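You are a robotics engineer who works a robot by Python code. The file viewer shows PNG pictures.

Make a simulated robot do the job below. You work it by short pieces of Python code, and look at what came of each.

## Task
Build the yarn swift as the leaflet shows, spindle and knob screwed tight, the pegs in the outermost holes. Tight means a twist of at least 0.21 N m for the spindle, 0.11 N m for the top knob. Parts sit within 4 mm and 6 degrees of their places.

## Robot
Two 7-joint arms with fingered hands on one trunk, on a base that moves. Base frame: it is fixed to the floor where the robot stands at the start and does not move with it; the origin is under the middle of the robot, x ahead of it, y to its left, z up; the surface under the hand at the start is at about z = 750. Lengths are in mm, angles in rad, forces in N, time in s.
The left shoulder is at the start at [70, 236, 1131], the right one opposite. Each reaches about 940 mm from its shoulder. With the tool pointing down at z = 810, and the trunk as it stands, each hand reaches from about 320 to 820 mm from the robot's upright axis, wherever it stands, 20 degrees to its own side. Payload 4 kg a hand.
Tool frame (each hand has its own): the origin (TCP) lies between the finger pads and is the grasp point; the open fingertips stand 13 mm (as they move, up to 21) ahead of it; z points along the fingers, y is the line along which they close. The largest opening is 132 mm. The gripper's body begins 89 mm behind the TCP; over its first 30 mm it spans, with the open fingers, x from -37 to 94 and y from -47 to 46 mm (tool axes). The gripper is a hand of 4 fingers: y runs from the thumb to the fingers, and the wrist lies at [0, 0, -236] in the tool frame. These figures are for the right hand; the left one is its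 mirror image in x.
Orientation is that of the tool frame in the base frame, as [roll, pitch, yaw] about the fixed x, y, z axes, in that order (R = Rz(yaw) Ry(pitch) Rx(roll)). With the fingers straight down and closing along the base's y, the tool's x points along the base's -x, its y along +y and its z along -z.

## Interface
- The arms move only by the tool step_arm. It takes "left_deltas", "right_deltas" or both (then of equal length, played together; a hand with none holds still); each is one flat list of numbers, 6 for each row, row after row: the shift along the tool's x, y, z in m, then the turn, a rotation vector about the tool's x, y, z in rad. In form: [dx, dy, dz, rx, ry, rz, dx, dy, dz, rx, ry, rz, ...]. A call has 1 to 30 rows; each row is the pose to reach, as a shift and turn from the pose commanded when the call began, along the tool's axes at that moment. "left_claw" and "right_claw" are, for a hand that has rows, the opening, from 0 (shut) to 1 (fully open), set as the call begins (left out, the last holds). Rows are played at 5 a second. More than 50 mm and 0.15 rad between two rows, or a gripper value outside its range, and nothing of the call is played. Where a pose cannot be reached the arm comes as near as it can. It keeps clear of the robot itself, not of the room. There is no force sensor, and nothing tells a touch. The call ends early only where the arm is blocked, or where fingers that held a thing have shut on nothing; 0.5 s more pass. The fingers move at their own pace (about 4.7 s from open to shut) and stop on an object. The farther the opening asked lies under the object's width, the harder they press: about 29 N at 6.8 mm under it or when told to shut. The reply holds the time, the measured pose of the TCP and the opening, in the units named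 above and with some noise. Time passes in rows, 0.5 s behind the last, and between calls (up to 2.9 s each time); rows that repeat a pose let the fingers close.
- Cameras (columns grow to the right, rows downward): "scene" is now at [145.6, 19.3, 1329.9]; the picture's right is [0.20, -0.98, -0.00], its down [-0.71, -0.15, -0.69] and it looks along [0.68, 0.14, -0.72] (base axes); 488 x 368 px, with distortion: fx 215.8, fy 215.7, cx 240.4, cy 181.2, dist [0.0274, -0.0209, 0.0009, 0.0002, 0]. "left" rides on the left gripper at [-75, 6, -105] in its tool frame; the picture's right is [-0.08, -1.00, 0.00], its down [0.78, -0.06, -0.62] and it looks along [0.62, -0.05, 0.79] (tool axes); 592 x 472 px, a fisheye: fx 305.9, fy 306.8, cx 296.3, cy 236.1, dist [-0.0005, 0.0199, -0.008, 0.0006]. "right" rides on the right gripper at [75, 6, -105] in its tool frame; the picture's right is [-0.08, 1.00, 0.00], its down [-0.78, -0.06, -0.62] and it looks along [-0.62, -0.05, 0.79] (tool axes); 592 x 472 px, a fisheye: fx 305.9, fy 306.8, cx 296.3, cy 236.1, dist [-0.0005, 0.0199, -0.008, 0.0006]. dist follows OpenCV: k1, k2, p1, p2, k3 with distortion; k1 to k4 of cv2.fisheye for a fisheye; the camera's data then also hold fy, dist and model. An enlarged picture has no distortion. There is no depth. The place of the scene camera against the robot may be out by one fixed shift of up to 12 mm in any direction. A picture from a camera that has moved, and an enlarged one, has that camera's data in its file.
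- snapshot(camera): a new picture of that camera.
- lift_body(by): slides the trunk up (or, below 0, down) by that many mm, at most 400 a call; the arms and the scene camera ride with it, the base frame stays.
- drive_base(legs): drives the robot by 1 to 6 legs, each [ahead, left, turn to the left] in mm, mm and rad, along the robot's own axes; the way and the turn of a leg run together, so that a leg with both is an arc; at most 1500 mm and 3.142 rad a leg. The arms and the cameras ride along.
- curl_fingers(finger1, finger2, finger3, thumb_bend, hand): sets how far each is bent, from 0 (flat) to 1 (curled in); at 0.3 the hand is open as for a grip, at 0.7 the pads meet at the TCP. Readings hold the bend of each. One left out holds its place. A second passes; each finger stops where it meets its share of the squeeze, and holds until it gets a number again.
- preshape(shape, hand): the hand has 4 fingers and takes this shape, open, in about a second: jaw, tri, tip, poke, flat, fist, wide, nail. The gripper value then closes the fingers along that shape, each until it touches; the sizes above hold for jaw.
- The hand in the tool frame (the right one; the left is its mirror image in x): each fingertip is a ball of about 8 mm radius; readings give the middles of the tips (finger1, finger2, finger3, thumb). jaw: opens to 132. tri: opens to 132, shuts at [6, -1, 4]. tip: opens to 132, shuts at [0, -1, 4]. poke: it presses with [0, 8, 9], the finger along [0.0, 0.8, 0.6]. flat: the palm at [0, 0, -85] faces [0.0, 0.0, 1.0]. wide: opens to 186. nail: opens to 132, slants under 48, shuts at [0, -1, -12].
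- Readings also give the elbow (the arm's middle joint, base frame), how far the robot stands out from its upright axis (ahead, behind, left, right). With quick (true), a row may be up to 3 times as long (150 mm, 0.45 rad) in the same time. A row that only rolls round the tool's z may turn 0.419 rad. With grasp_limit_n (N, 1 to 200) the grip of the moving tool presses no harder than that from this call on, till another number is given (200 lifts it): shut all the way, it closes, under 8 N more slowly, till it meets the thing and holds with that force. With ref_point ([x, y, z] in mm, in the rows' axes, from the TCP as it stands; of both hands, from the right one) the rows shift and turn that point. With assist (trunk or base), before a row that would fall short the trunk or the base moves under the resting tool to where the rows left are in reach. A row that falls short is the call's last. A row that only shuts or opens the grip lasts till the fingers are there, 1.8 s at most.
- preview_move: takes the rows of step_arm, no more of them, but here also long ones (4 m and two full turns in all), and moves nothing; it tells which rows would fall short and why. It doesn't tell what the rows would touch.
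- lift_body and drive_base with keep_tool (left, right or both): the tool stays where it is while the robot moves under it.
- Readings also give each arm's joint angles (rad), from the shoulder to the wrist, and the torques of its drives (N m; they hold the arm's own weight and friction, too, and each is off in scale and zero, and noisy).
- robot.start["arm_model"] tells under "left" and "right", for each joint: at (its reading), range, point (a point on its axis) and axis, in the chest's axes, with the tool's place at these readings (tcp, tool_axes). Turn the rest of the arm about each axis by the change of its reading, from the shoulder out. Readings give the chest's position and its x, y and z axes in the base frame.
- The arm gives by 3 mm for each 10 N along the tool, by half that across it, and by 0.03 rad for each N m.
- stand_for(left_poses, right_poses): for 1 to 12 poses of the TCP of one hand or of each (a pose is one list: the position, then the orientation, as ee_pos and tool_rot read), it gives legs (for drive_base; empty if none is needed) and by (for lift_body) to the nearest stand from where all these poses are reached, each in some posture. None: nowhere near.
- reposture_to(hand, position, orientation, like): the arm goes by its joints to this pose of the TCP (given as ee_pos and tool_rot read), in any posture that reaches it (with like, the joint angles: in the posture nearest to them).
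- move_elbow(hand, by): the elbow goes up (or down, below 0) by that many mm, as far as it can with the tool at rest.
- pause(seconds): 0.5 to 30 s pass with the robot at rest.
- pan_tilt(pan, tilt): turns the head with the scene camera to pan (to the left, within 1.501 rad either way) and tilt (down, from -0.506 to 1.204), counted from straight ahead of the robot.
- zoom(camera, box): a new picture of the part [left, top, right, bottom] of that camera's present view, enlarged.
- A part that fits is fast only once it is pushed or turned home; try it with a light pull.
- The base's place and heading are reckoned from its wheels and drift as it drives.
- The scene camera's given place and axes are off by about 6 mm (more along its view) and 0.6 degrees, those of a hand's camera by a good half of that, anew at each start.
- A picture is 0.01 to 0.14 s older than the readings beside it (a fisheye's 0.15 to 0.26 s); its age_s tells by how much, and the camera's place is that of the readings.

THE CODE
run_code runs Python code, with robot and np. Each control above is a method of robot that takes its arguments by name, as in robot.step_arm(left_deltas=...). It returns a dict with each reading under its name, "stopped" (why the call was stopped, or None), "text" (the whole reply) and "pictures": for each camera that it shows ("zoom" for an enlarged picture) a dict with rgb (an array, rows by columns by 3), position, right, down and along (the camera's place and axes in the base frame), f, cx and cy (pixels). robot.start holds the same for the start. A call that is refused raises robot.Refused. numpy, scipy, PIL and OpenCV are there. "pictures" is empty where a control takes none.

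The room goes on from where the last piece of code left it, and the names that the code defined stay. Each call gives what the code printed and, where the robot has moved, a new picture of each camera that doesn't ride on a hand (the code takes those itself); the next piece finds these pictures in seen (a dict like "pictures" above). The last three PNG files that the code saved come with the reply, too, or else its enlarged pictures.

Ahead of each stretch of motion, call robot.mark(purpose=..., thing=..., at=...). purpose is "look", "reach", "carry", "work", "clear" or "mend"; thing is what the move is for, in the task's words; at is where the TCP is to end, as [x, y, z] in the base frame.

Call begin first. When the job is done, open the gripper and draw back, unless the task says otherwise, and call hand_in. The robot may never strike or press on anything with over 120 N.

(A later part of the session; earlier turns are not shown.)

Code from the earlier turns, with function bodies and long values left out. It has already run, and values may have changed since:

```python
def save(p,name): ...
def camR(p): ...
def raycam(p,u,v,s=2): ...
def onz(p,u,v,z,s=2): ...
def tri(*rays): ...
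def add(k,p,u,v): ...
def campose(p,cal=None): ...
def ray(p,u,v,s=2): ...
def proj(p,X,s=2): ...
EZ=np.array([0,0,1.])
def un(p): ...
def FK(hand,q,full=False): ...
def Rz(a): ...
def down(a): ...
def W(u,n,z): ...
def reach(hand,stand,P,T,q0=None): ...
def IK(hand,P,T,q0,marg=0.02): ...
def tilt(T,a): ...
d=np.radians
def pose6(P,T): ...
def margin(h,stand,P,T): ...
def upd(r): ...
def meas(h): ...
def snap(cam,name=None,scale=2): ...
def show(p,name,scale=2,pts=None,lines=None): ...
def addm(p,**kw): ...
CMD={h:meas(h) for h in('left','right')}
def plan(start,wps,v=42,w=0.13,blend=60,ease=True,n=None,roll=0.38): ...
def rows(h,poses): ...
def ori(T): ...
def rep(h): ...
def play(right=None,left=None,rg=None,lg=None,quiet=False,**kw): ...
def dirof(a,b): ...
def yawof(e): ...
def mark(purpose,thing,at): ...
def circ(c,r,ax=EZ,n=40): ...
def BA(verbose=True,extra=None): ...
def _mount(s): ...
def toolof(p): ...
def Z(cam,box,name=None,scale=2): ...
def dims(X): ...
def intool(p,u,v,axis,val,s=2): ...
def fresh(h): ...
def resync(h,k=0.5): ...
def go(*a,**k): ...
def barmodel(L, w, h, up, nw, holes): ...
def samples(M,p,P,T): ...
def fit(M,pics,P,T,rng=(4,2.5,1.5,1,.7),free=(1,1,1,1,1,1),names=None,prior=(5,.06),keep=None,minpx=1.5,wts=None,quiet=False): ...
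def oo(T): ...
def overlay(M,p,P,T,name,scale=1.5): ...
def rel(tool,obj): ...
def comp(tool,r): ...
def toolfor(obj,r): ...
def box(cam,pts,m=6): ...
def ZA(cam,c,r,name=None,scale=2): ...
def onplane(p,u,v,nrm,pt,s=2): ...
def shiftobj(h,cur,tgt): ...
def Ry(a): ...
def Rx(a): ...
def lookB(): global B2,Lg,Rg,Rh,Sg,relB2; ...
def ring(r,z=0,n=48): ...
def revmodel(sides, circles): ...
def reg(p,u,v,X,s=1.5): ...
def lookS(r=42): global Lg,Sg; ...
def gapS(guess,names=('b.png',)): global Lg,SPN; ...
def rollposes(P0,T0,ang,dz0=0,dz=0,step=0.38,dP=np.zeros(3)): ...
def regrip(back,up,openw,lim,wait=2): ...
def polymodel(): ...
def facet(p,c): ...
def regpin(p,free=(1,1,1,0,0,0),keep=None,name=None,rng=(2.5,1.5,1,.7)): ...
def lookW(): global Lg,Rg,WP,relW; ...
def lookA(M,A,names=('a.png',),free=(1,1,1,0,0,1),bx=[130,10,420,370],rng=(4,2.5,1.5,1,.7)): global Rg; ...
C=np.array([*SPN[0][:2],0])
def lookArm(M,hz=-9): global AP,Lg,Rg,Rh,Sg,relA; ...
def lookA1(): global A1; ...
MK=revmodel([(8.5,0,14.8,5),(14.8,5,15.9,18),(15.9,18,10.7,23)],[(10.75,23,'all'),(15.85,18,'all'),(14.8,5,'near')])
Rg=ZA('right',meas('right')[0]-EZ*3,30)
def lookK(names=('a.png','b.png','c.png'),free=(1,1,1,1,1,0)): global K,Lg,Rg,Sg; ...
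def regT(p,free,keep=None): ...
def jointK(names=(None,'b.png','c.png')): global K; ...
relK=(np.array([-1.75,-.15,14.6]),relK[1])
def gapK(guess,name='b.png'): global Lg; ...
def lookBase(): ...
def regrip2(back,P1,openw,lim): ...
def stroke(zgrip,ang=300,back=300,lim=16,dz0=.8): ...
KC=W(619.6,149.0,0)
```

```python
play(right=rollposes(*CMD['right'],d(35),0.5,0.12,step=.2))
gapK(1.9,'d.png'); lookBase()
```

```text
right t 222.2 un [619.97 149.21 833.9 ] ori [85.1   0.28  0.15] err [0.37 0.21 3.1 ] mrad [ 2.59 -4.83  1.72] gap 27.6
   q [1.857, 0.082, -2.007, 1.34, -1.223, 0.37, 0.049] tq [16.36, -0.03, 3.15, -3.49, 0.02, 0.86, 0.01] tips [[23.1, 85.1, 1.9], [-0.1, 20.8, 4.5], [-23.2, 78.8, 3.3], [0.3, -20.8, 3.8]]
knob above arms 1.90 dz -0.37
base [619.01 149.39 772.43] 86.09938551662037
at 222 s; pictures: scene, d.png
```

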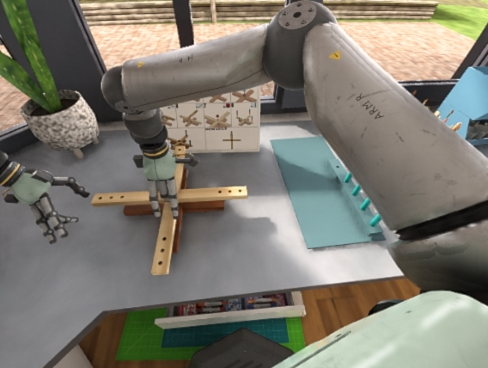

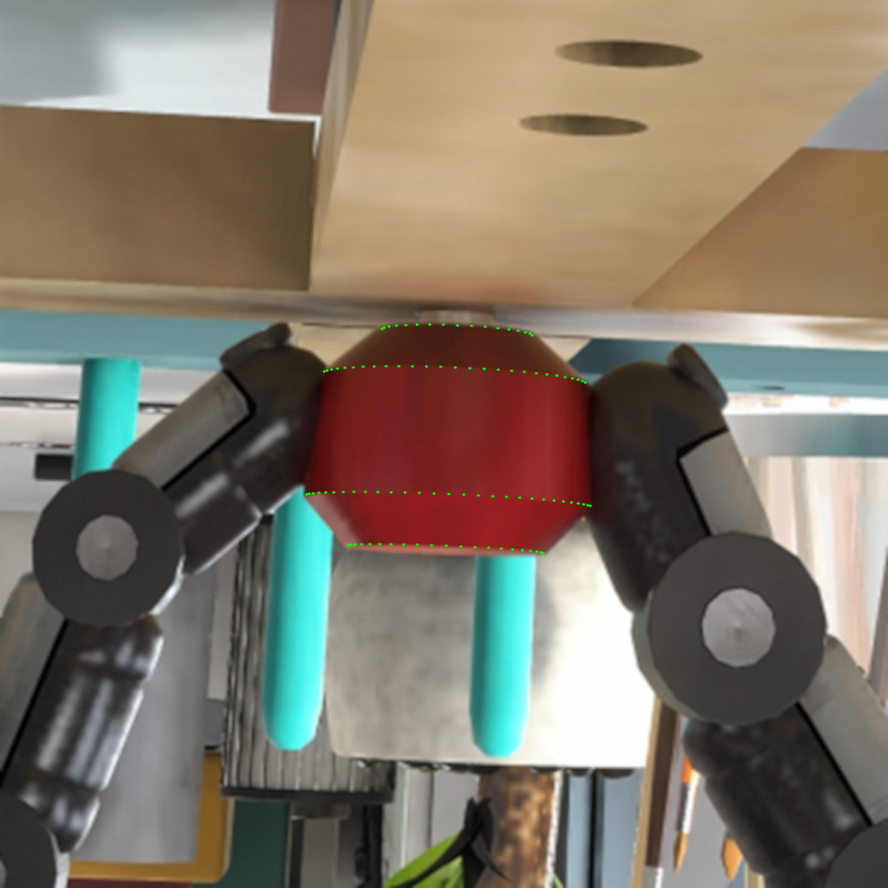

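```python
play(right=rollposes(*CMD['right'],d(45),0.0,0.1,step=.25))
gapK(1.8,'d.png'); lookBase()
```

```text
right t 223.7 un [619.62 149.44 833.8 ] ori [39.78 -0.13 -0.3 ] err [0.02 0.44 3.1 ] mrad [-5.2   2.17 -3.87] gap 27.4
   q [1.848, 0.077, -1.997, 1.323, -1.243, 0.372, 0.826] tq [17.65, 0.39, 4.58, -4.83, 0.37, 0.21, 0.07] tips [[23.1, 85.1, 1.9], [-0.1, 20.8, 4.5], [-23.2, 78.8, 3.3], [0.3, -20.8, 3.8]]
knob above arms 1.83 dz -0.16
base [616.69 146.42 772.43] 87.08710587042259
at 224 s; pictures: scene, d.png
```

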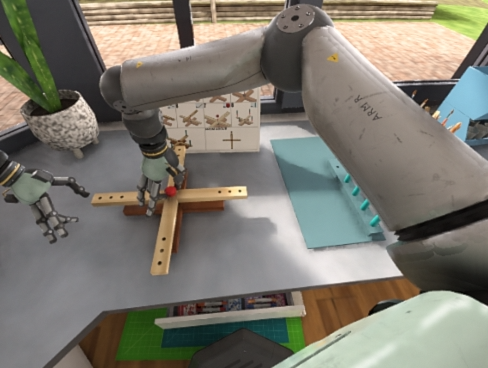

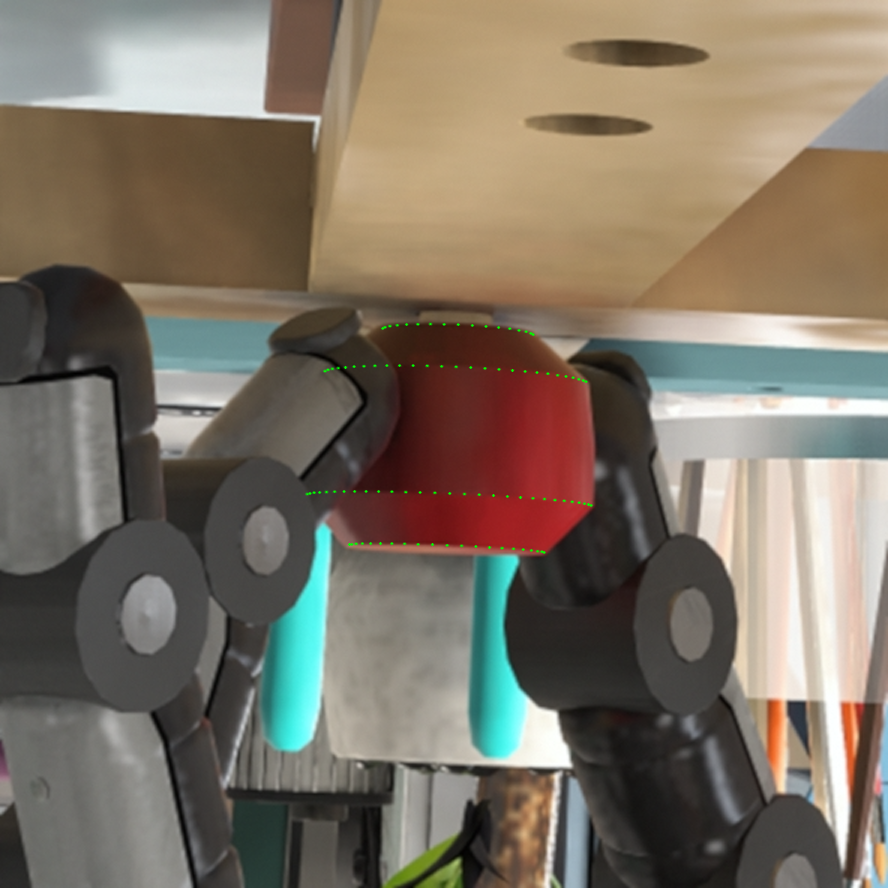

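```python
play(right=rollposes(*CMD['right'],d(55),0.0,0.1,step=.25))
gapK(1.6,'d.png'); lookBase()
```

```text
right t 225.3 un [618.9  149.48 832.1 ] ori [-14.65   0.    -0.21] err [-0.7   0.48  1.5 ] mrad [-3.73 -0.05  6.05] gap 27.1
   q [1.843, 0.077, -1.993, 1.325, -1.244, 0.361, 1.778] tq [17.19, 1.57, 3.18, -3.74, -0.24, 0.18, 0.29] tips [[23.1, 85.1, 1.9], [-0.1, 20.8, 4.5], [-23.2, 78.8, 3.3], [0.3, -20.8, 3.8]]
knob above arms 0.21 dz -0.35
base [616.61 146.47 772.43] 86.73170153295335
at 225 s; pictures: scene, d.png
```

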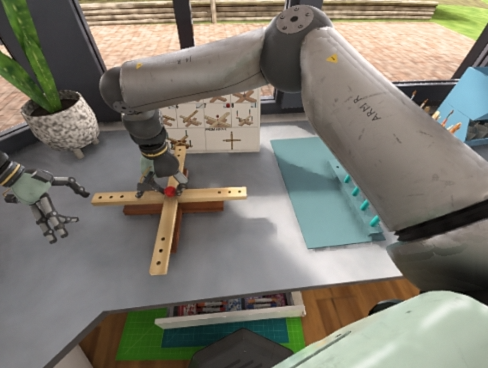

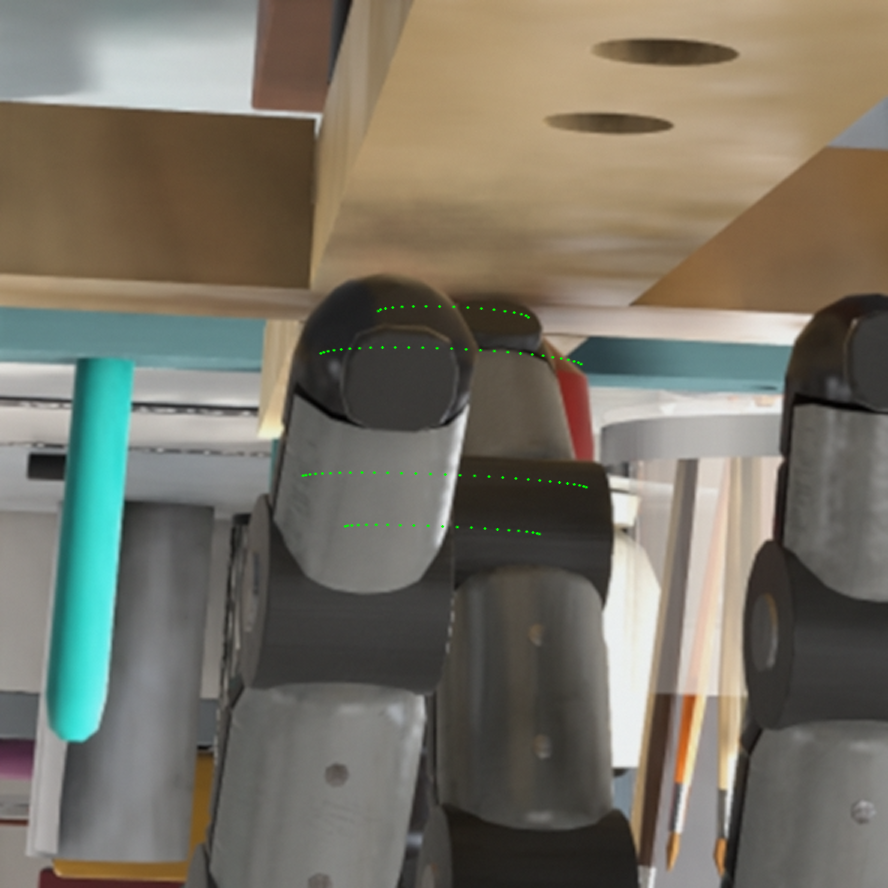

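```python
Rk0=ZA('right',KC+EZ*832,42,'a.png',1.5)
play(right=rollposes(*CMD['right'],d(15),-0.5,0.0,step=.15))
Rk1=ZA('right',KC+EZ*832,42,'b.png',1.5)
gapK(1.6,'d.png'); lookBase()
```

```text
right t 226.7 un [620.51 149.23 831.5 ] ori [-29.85  -0.07  -0.13] err [0.91 0.23 0.4 ] mrad [-2.25  1.29  2.67] gap 27.0
   q [1.854, 0.077, -2.007, 1.33, -1.229, 0.375, 2.049] tq [18.09, 0.08, 3.8, -4.34, 0.16, 0.16, 0.11] tips [[23.1, 85.1, 1.9], [-0.1, 20.8, 4.5], [-23.2, 78.0, 4.2], [0.3, -20.8, 3.8]]
knob above arms 1.65 dz -0.44
base [619.21 146.39 772.43] 89.03886330290145
at 227 s; pictures: scene, a.png, b.png, d.png
```

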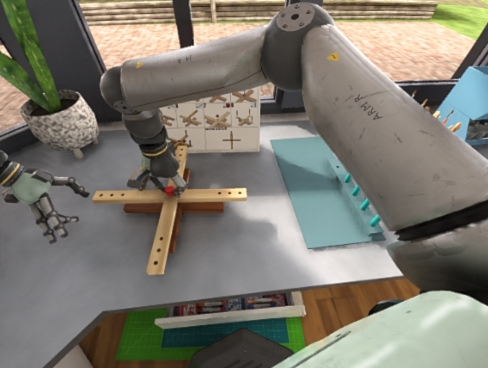

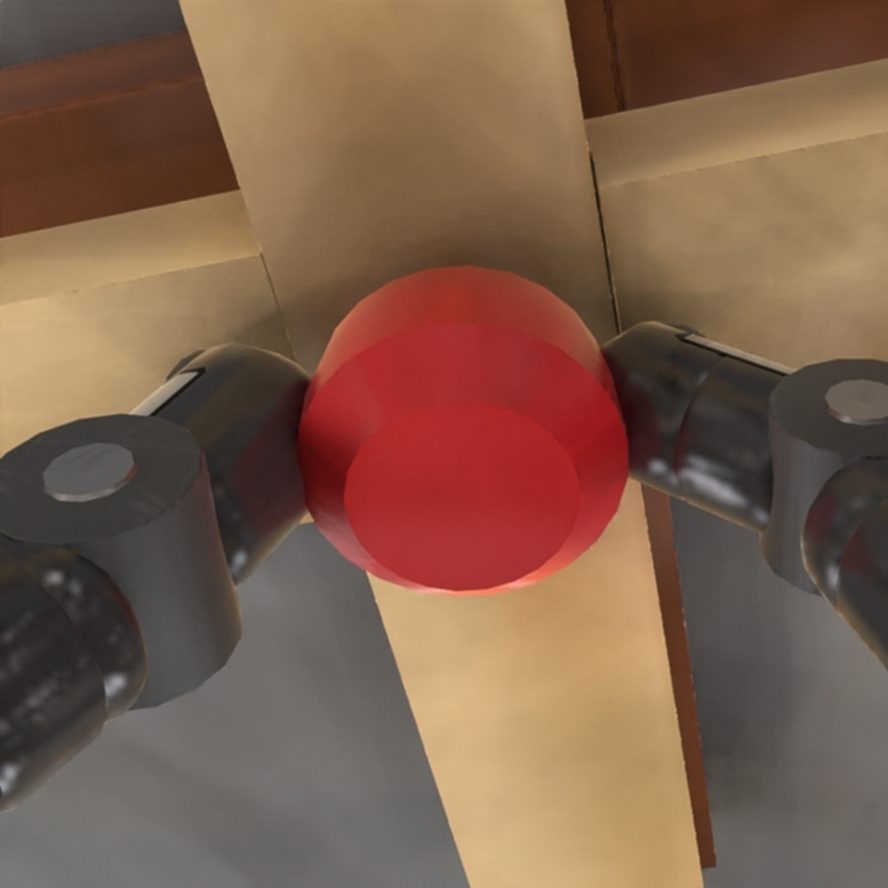

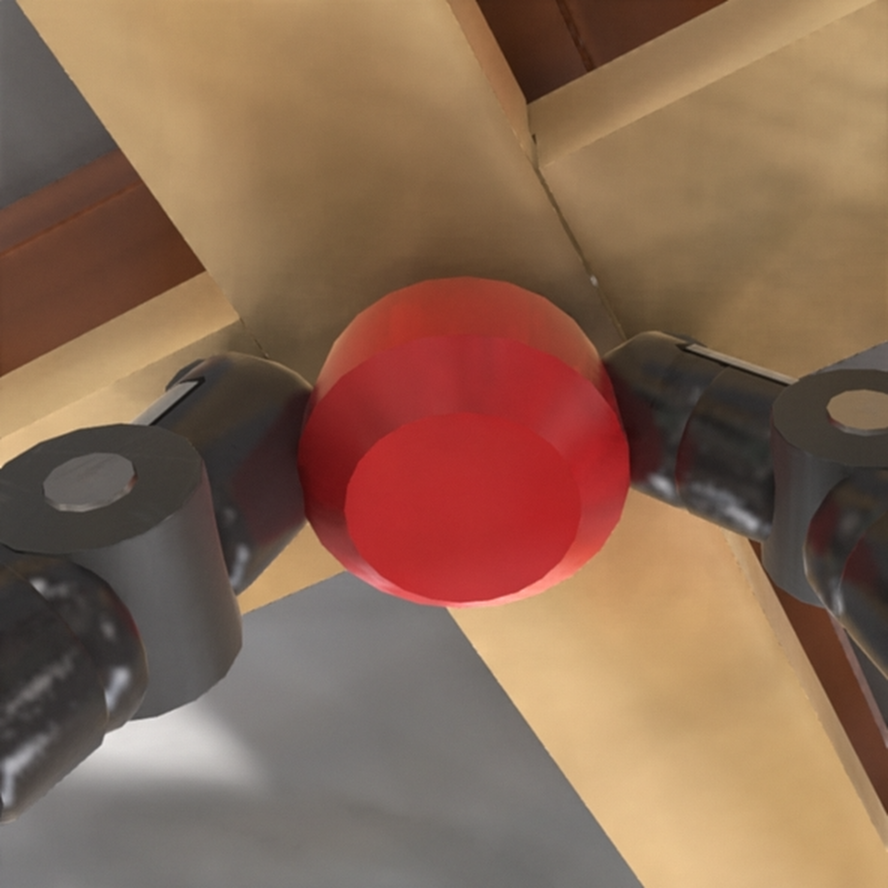

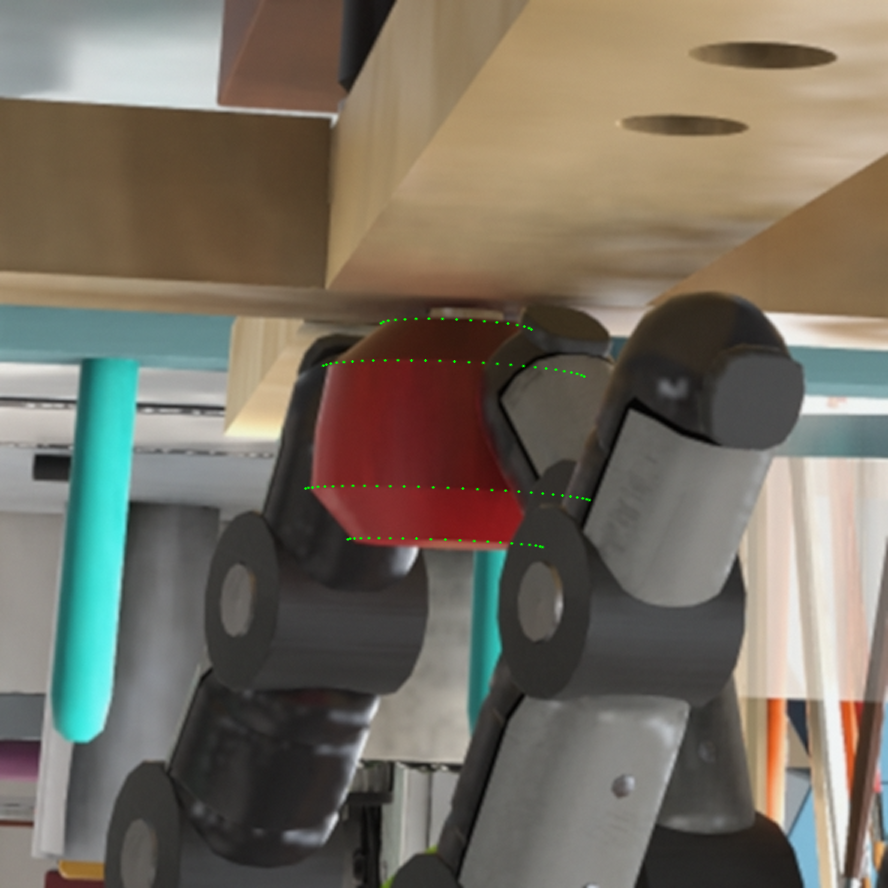

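```python
print(MK.__closure__ and [c.cell_contents for c in MK.__closure__])
Ks=[]
for p in (Rg,Rk0,Rk1):
    k=fit(MK,[p],*comp(p['tool'],relK),free=(1,1,1,1,1,0),rng=(3,2,1.5,1,.7,.5),prior=(10,.3),quiet=True); print(un(k[0]-C),rel(p['tool'],k)[0]); Ks.append(k)
```

```text
[[(10.75, 23, 'all'), (15.85, 18, 'all'), (14.8, 5, 'near')], [(8.5, 0, 14.8, 5), (14.8, 5, 15.9, 18), (15.9, 18, 10.7, 23)]]
[  0.39   1.28 820.44] [ 0.25  0.67 13.42]
[ -1.39   3.85 819.27] [ 0.41  1.02 12.11]
[  0.12   3.61 819.78] [ 0.1   0.86 12.27]
at 227 s; pictures: none, as the robot has not moved
```

```python
from scipy.ndimage import map_coordinates
def facet(p,k):
    Tt=p['tool'][1]; im=p['rgb'].astype(float); red=im[...,0]/(im[...,1]+12)
    red=np.log(red+1e-3)
    g=im[...,1]
    # axes on knob aligned with the tool
    ez=k[1][:,2]; ex=Tt[:,0]-ez*(Tt[:,0]@ez); ex/=np.linalg.norm(ex); ey=np.cross(ez,ex)
    A=np.radians(np.arange(115,246,0.5)); rr=np.arange(14.8,17.2,.02); out=[]
    for a in A:
        X=k[0]+ez*18+np.outer(rr,ex*np.cos(a)+ey*np.sin(a)); uv=proj(p,X,1)
        c=np.array([map_coordinates(im[...,j],[uv[:,1],uv[:,0]],order=3) for j in range(3)])
        gr=np.linalg.norm(np.gradient(c,axis=1),axis=0)**4
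        out.append((gr*rr).sum()/gr.sum())
    out=np.array(out); res=out-np.polyval(np.polyfit(A,out,4),A)
    return A,res
import matplotlib
```

```text
Traceback (most recent call last):
  File "code115", line 16, in <module>
    import matplotlib
ModuleNotFoundError: No module named 'matplotlib'
at 227 s; pictures: none, as the robot has not moved
```

```python
for p,k in zip((Rg,Rk0,Rk1),Ks):
    A,res=facet(p,k); res=np.clip(res,-.15,.15)
    sp={n:np.mean(res*np.exp(-1j*n*A))*2 for n in (12,16,18,20,22,24,26,28,32,36,48)}
    print({n:round(abs(v),3) for n,v in sp.items()})
    for n in (20,24,28,32): print('  n',n,'phase deg',round(np.degrees(-np.angle(sp[n]))/n,2),end='')
    print()
```

```text
{12: np.float64(0.067), 16: np.float64(0.021), 18: np.float64(0.023), 20: np.float64(0.026), 22: np.float64(0.013), 24: np.float64(0.04), 26: np.float64(0.024), 28: np.float64(0.018), 32: np.float64(0.005), 36: np.float64(0.01), 48: np.float64(0.014)}
  n 20 phase deg 3.27  n 24 phase deg 6.29  n 28 phase deg -1.92  n 32 phase deg 3.24
{12: np.float64(0.115), 16: np.float64(0.004), 18: np.float64(0.013), 20: np.float64(0.02), 22: np.float64(0.012), 24: np.float64(0.025), 26: np.float64(0.016), 28: np.float64(0.03), 32: np.float64(0.028), 36: np.float64(0.013), 48: np.float64(0.008)}
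  n 20 phase deg 6.85  n 24 phase deg 6.3  n 28 phase deg -1.28  n 32 phase deg 5.01
{12: np.float64(0.057), 16: np.float64(0.028), 18: np.float64(0.026), 20: np.float64(0.042), 22: np.float64(0.023), 24: np.float64(0.027), 26: np.float64(0.024), 28: np.float64(0.027), 32: np.float64(0.003), 36: np.float64(0.007), 48: np.float64(0.006)}
  n 20 phase deg 4.94  n 24 phase deg -6.23  n 28 phase deg 0.96  n 32 phase deg -3.19
at 227 s; pictures: none, as the robot has not moved
```

```python
KC=W(619.5,149.8,0)
mark('work','top knob',KC+EZ*833)
regrip2(d(60),KC+EZ*837.3,42,22)
P0,T0=CMD['right']
play(right=[(P0-EZ*1.5,T0)],rg=0,grasp_limit_n=22)
Rk2=ZA('right',KC+EZ*832,42,'a.png',1.5); Lb0=ZA('left',KC+EZ*800,40,'c.png',1.5)
play(right=rollposes(*CMD['right'],d(37),4.5,0.6,step=.16))
Rk3=ZA('right',KC+EZ*832,42,'b.png',1.5); Lb1=ZA('left',KC+EZ*800,40,'d.png',1.5)
for p in (Rk2,Rk3):
    k=fit(MK,[p],*comp(p['tool'],relK),free=(1,1,1,1,1,0),rng=(3,2,1.5,1,.7,.5),prior=(10,.3),quiet=True); print(un(k[0]-C),rel(p['tool'],k)[0])
    A,res=facet(p,k); v=np.mean(np.clip(res,-.15,.15)*np.exp(-24j*A))*2; print(abs(v),np.degrees(-np.angle(v))/24)
```

```text
right t 228.5 un [619.25 149.57 838.3 ] ori [30.04  0.02 -0.03] err [-0.25 -0.23  1.  ] mrad [-0.51 -0.3   0.65] gap 43.3
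   q [1.972, 0.035, -2.182, 1.391, -1.04, 0.497, 1.119] tq [17.13, 1.61, 3.14, -5.56, 0.0, 0.22, 0.0] tips [[23.1, 98.0, -8.0], [0.1, 28.9, 5.1], [-23.2, 100.2, -9.5], [-0.6, -30.4, 2.6]]
right t 229.2 un [619.83 150.32 834.6 ] ori [29.69  0.    0.11] err [ 0.33  0.52 -1.2 ] mrad [ 1.88 -0.07 -5.34] gap 33.4
   q [1.967, 0.033, -2.182, 1.388, -1.038, 0.496, 1.122] tq [18.57, 2.9, 3.26, -5.5, -0.09, 0.04, 0.11] tips [[23.0, 101.9, -12.7], [-0.4, 23.2, 5.2], [-23.2, 103.7, -12.3], [0.0, -25.8, 2.9]]
right t 231.0 un [621.03 150.11 830.8 ] ori [-6.69 -0.02 -0.2 ] err [1.53 0.31 0.1 ] mrad [-3.57  0.43  5.43] gap 26.0
   q [1.888, 0.058, -2.07, 1.344, -1.168, 0.417, 1.682] tq [17.71, 2.58, 3.83, -3.53, -0.02, -0.24, 0.15] tips [[23.2, 82.6, 2.3], [0.5, 16.4, 2.9], [-22.9, 77.9, 4.5], [-0.2, -19.5, 1.7]]
[  0.19   3.98 818.77] [-1.44 -0.72 16.42]
0.03263075303352942 -5.92148004970237
[-18.64   6.51 838.01] [18.52  0.37 -7.37]
0.031121574732845443 5.724214470233765
at 231 s; pictures: scene, c.png, b.png, d.png
```

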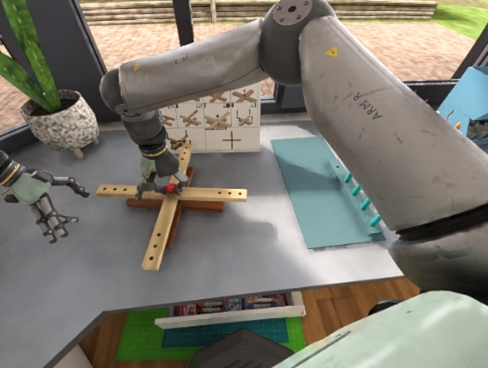

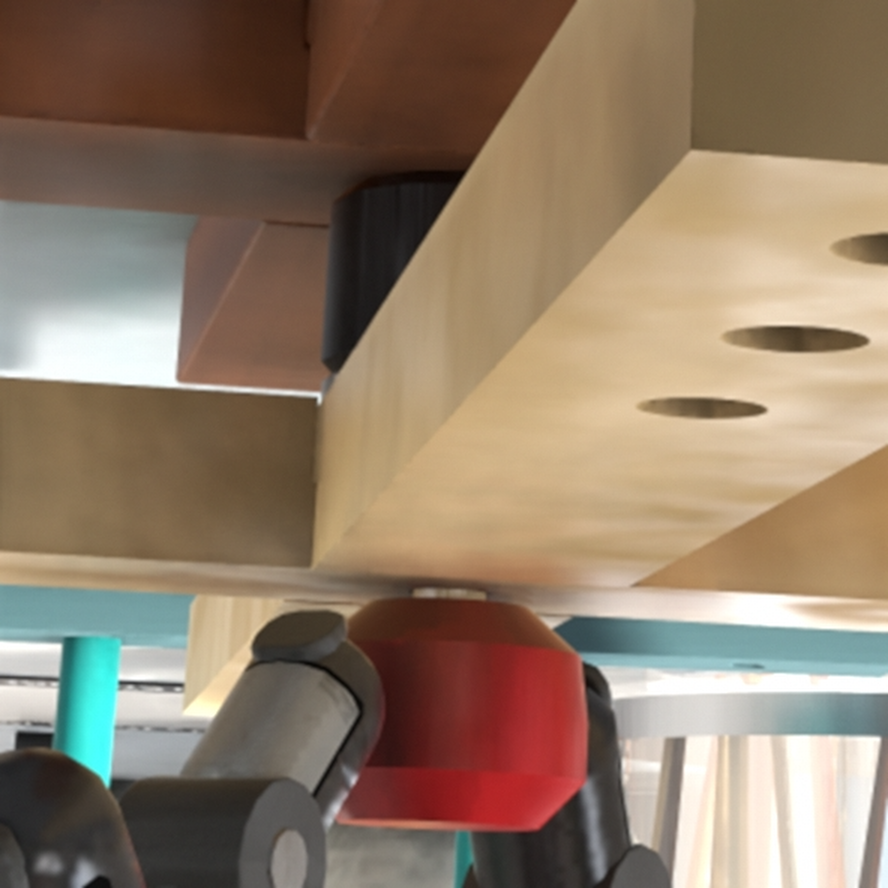

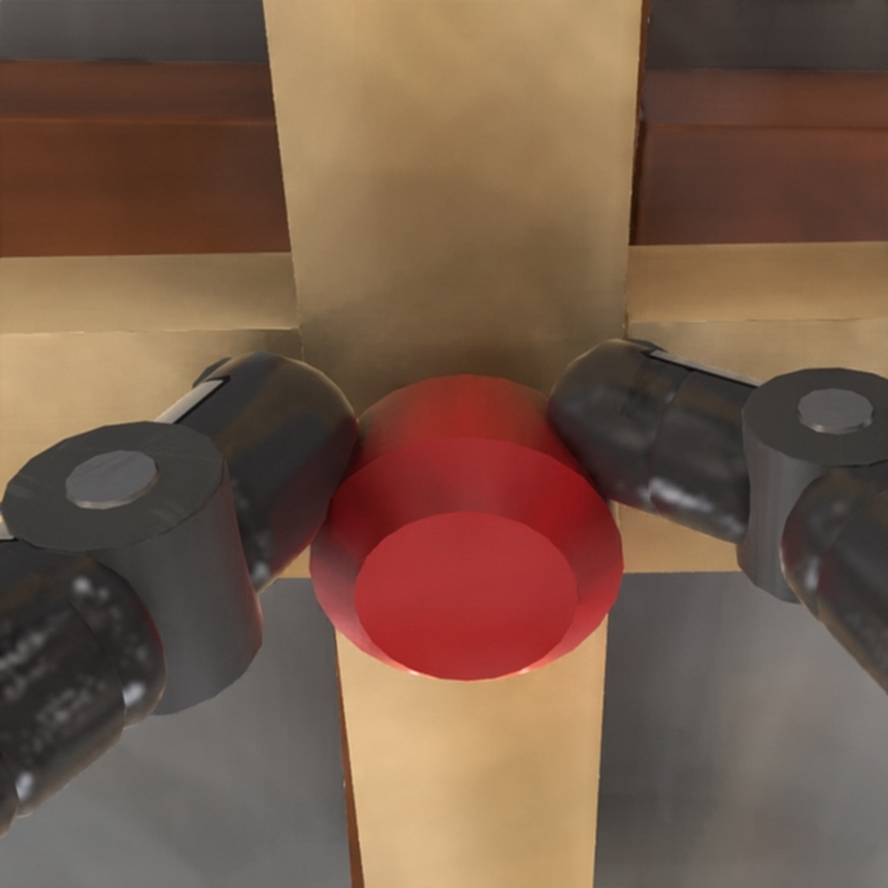

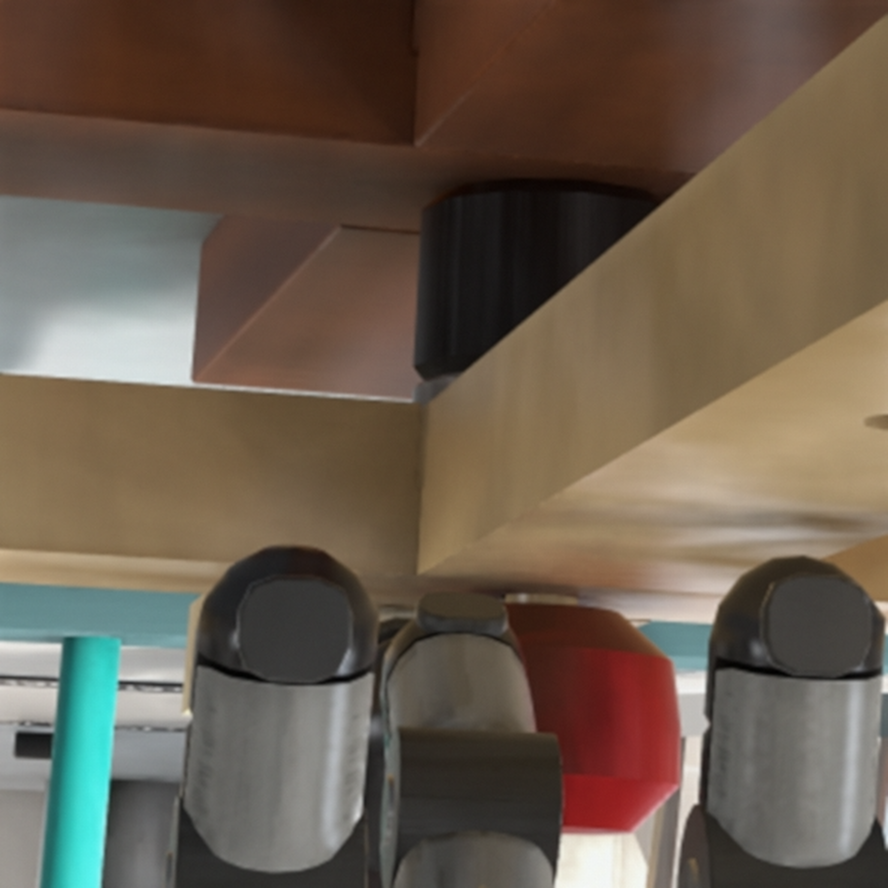

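```python
Rk4=ZA('right',KC+W(9,0,832),42)
for p in (Rk3,Rk4):
    k=fit(MK,[p],*comp(p['tool'],(np.array([-9,1,11.5]),relK[1])),free=(1,1,1,0,0,0),rng=(3,2,1.5,1,.7,.5),prior=(10,.3),names=['a.png']); print(un(k[0]),rel(p['tool'],k)[0])
    A,res=facet(p,k); v=np.mean(np.clip(res,-.15,.15)*np.exp(-24j*A))*2; print(abs(v),np.degrees(-np.angle(v))/24)
S_=ZA('scene',KC+EZ*800,260,'b.png',2)
L_=snap('left','c.png',1.5)
```

```text
right 121 med res mm 0.06
fit [629.76 149.58 818.79] yaw,up.u,up.n [-111.53   -0.04   -0.73]
[629.76 149.58 818.79] [-10.87  -0.56  11.86]
0.024242294166234458 -0.6778742884871843
   right 116 med res mm 0.07
fit [629.76 149.6  818.81] yaw,up.u,up.n [-111.53   -0.04   -0.73]
[629.76 149.6  818.81] [-10.87  -0.54  11.84]
0.023530280460084676 -1.2285972094361868
at 231 s; pictures: a.png, b.png, c.png
```

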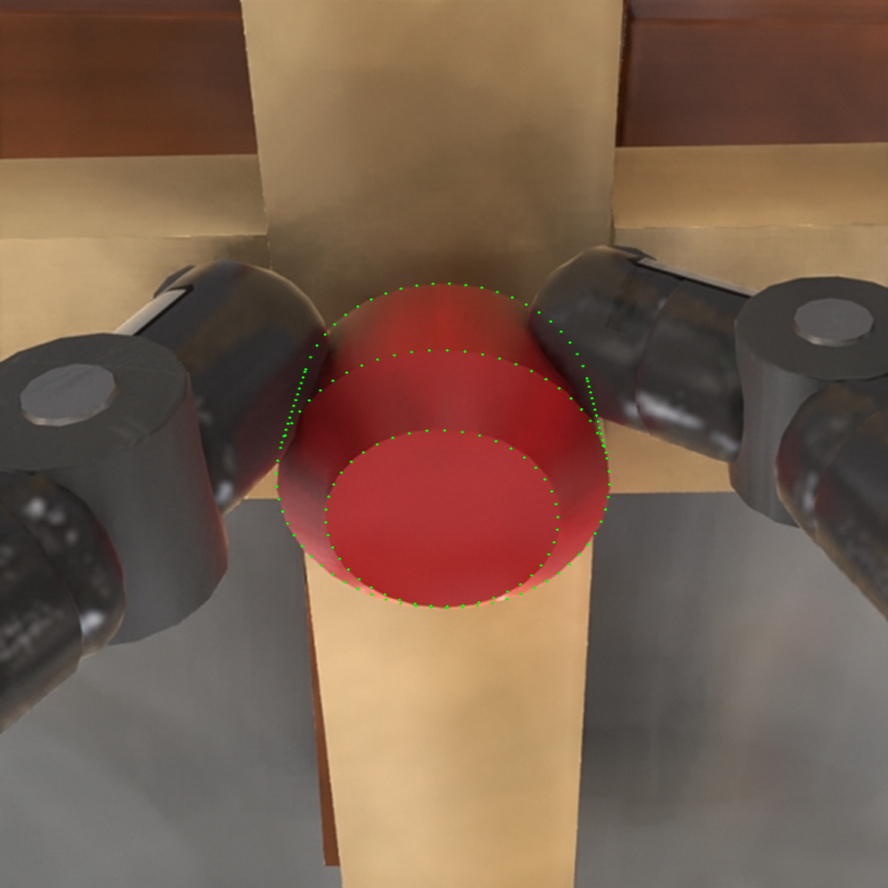

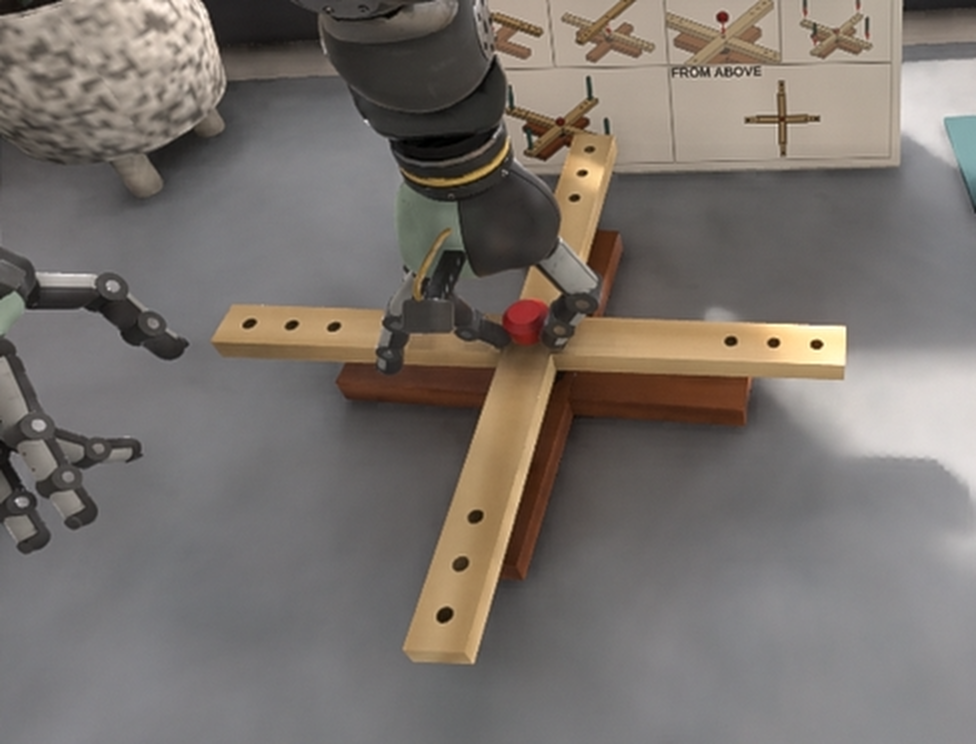

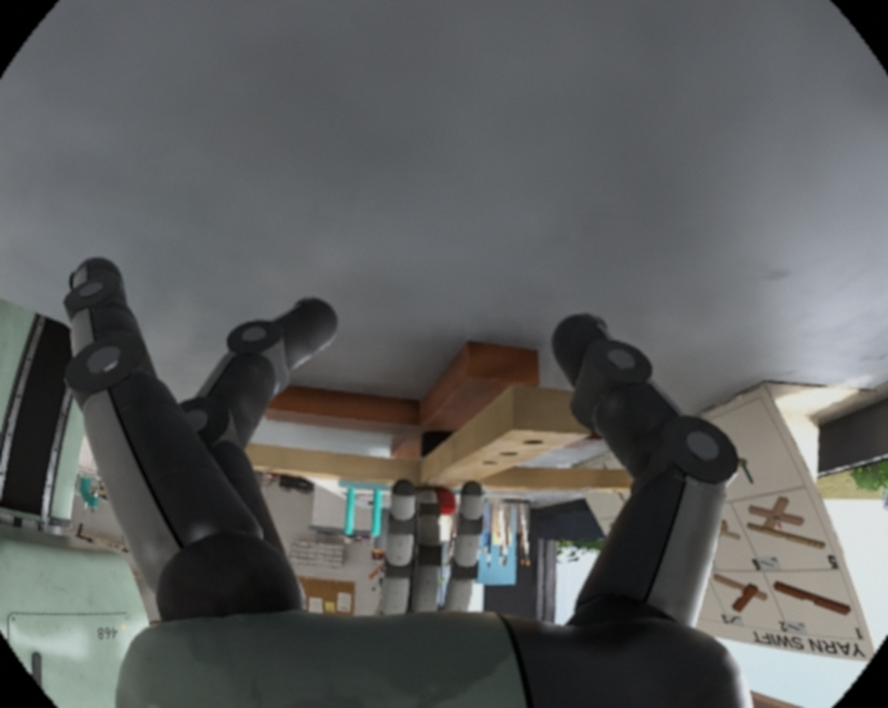

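```python
KC=W(630.6,149.2,0)
mark('mend','top knob',KC+EZ*834)
P0,T0=CMD['right']
T1=T0@Rz(-d(10))
play(right=[(P0+EZ*2,T0),(P0+EZ*4.5,T0@Rz(-d(2))),((P0+KC)*np.array([.5,.5,0])+EZ*837,T0@Rz(-d(6))),(KC+EZ*837.3,T1)],rg=42)
p=ZA('right',KC+EZ*832,42)
k=fit(MK,[p],*comp(p['tool'],(np.array([-1,0,18]),relK[1])),free=(1,1,1,0,0,0),rng=(3,2,1.5,1,.7,.5),prior=(10,.3),names=['a.png']); print(un(k[0]),rel(p['tool'],k)[0])
def phase(p,k):
    A,res=facet(p,k); v=np.mean(np.clip(res,-.15,.15)*np.exp(-24j*A))*2; print('facet',round(abs(v),3),round(np.degrees(-np.angle(v))/24,2))
phase(p,k)
```

```text
right t 232.3 un [630.46 148.89 837.9 ] ori [ 2.99 -0.25  0.31] err [-0.14 -0.31  0.6 ] mrad [ 5.38  4.29 -0.12] gap 44.8
   q [1.909, 0.052, -2.103, 1.311, -1.143, 0.461, 1.491] tq [17.85, 0.88, 3.11, -4.23, -0.15, 0.05, 0.19] tips [[22.2, 98.2, -8.7], [-0.5, 30.0, 4.4], [-22.6, 97.4, -7.6], [-0.3, -31.1, 4.0]]
   right 144 med res mm 0.07
fit [633.19 148.69 817.99] yaw,up.u,up.n [-101.78    0.46   -1.2 ]
[633.19 148.69 817.99] [-1.95 -0.98 18.94]
facet 0.016 2.07
at 232 s; pictures: scene, a.png
```

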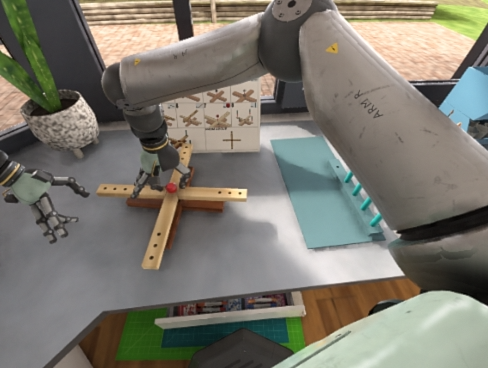

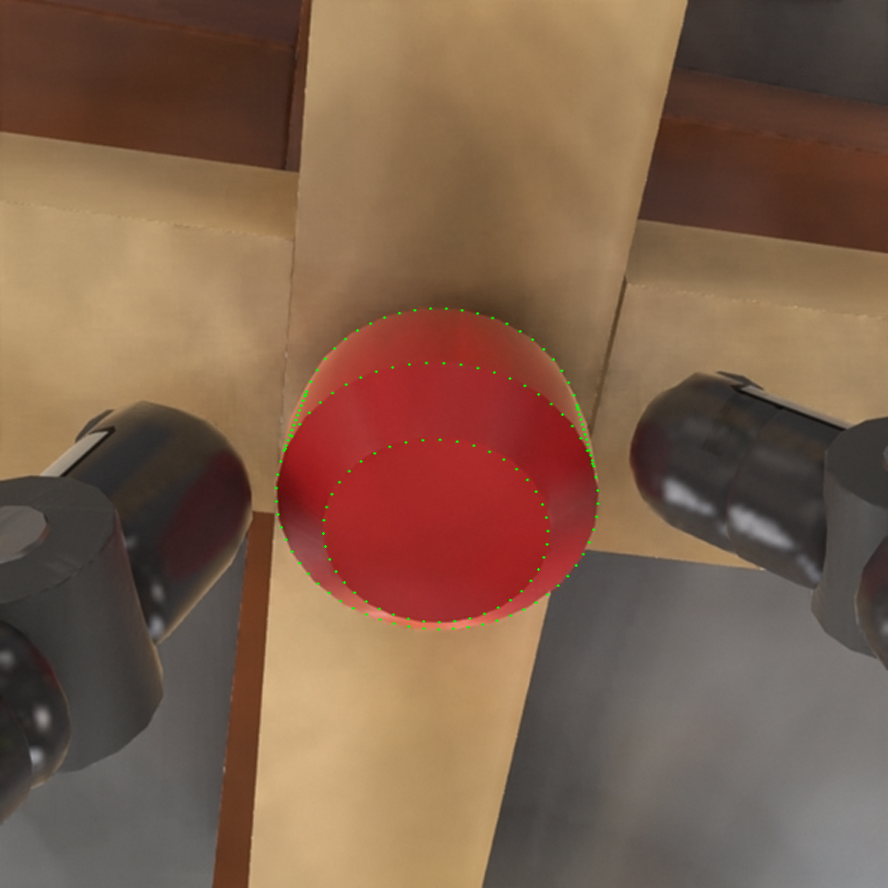

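```python
P0,T0=CMD['right']
P1=P0+T0@np.array([-2.3,0,0])-EZ*2.5
play(right=[(P1,T0),(P1,T0),(P1-EZ*.5,T0),(P1-EZ*1,T0),(P1-EZ*2,T0),(P1-EZ*3,T0)],rg=0,grasp_limit_n=22)
def lk(g,n='a.png'):
    p=ZA('right',KC+EZ*832,42)
    k=fit(MK,[p],*comp(p['tool'],(np.array(g,float),relK[1])),free=(1,1,1,0,0,0),rng=(3,2,1.5,1,.7,.5),prior=(10,.3),names=[n],quiet=True); print(un(k[0]),rel(p['tool'],k)[0]); phase(p,k); return p,k
p,k=lk([0,0,15])
Lb0=ZA('left',KC+EZ*800,40,'c.png',1.5)
```

```text
right t 234.0 un [634.02 147.84 831.7 ] ori [ 2.88 -0.06  0.15] err [ 1.12 -1.48 -0.1 ] mrad [ 2.54  1.13 -2.11] gap 25.9
   q [1.899, 0.047, -2.108, 1.302, -1.14, 0.456, 1.489] tq [16.97, 0.44, 3.7, -3.3, 0.37, 0.72, 0.05] tips [[22.5, 90.6, -2.2], [-0.4, 18.8, 4.1], [-22.5, 90.4, -3.7], [-0.1, -22.3, 3.1]]
[632.07 149.21 818.94] [ 0.82 -0.26 12.49]
facet 0.031 4.02
at 234 s; pictures: scene, a.png, c.png
```

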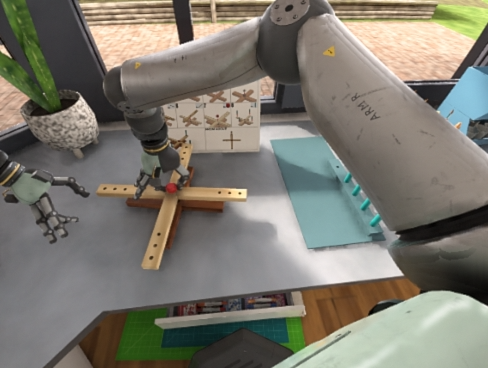

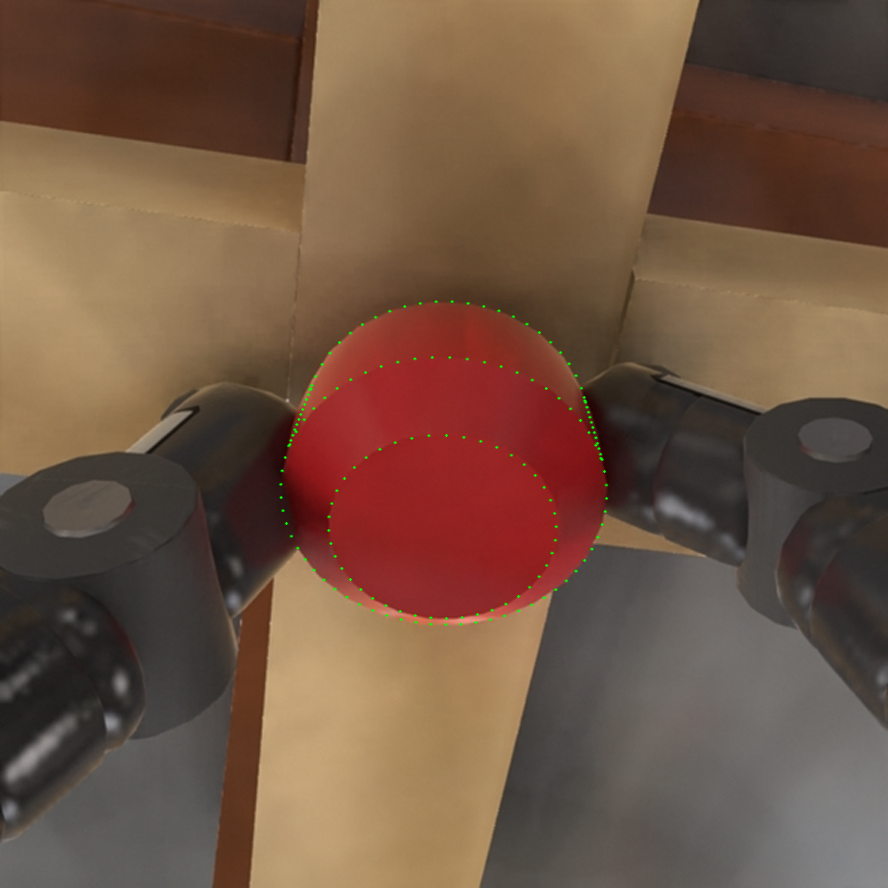

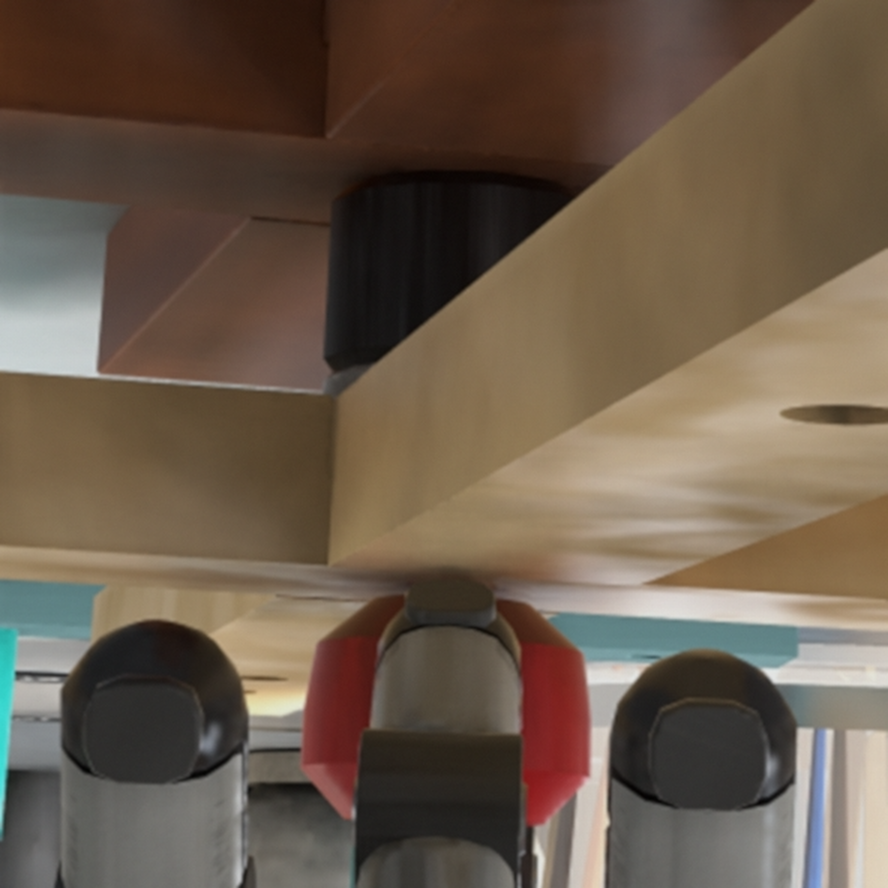

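```python
play(right=rollposes(*CMD['right'],d(12),1.0,0.0,step=.15))
p1,k1=lk([0,0,12.3])
Lb1=ZA('left',KC+EZ*800,40,'d.png',1.5)
```

```text
right t 235.3 un [633.23 149.82 831.3 ] ori [-8.64  0.25  0.11] err [0.33 0.5  0.5 ] mrad [ 1.95 -4.35  6.34] gap 25.8
   q [1.887, 0.052, -2.089, 1.3, -1.157, 0.435, 1.682] tq [17.42, 2.38, 3.03, -3.94, -0.17, 0.03, 0.26] tips [[22.5, 79.3, 3.7], [-0.4, 18.8, 4.1], [-23.5, 78.3, 4.4], [-0.1, -22.3, 3.1]]
[630.94 149.92 819.2 ] [ 0.71 -0.16 12.19]
facet 0.031 -7.4
at 235 s; pictures: scene, a.png, d.png
```

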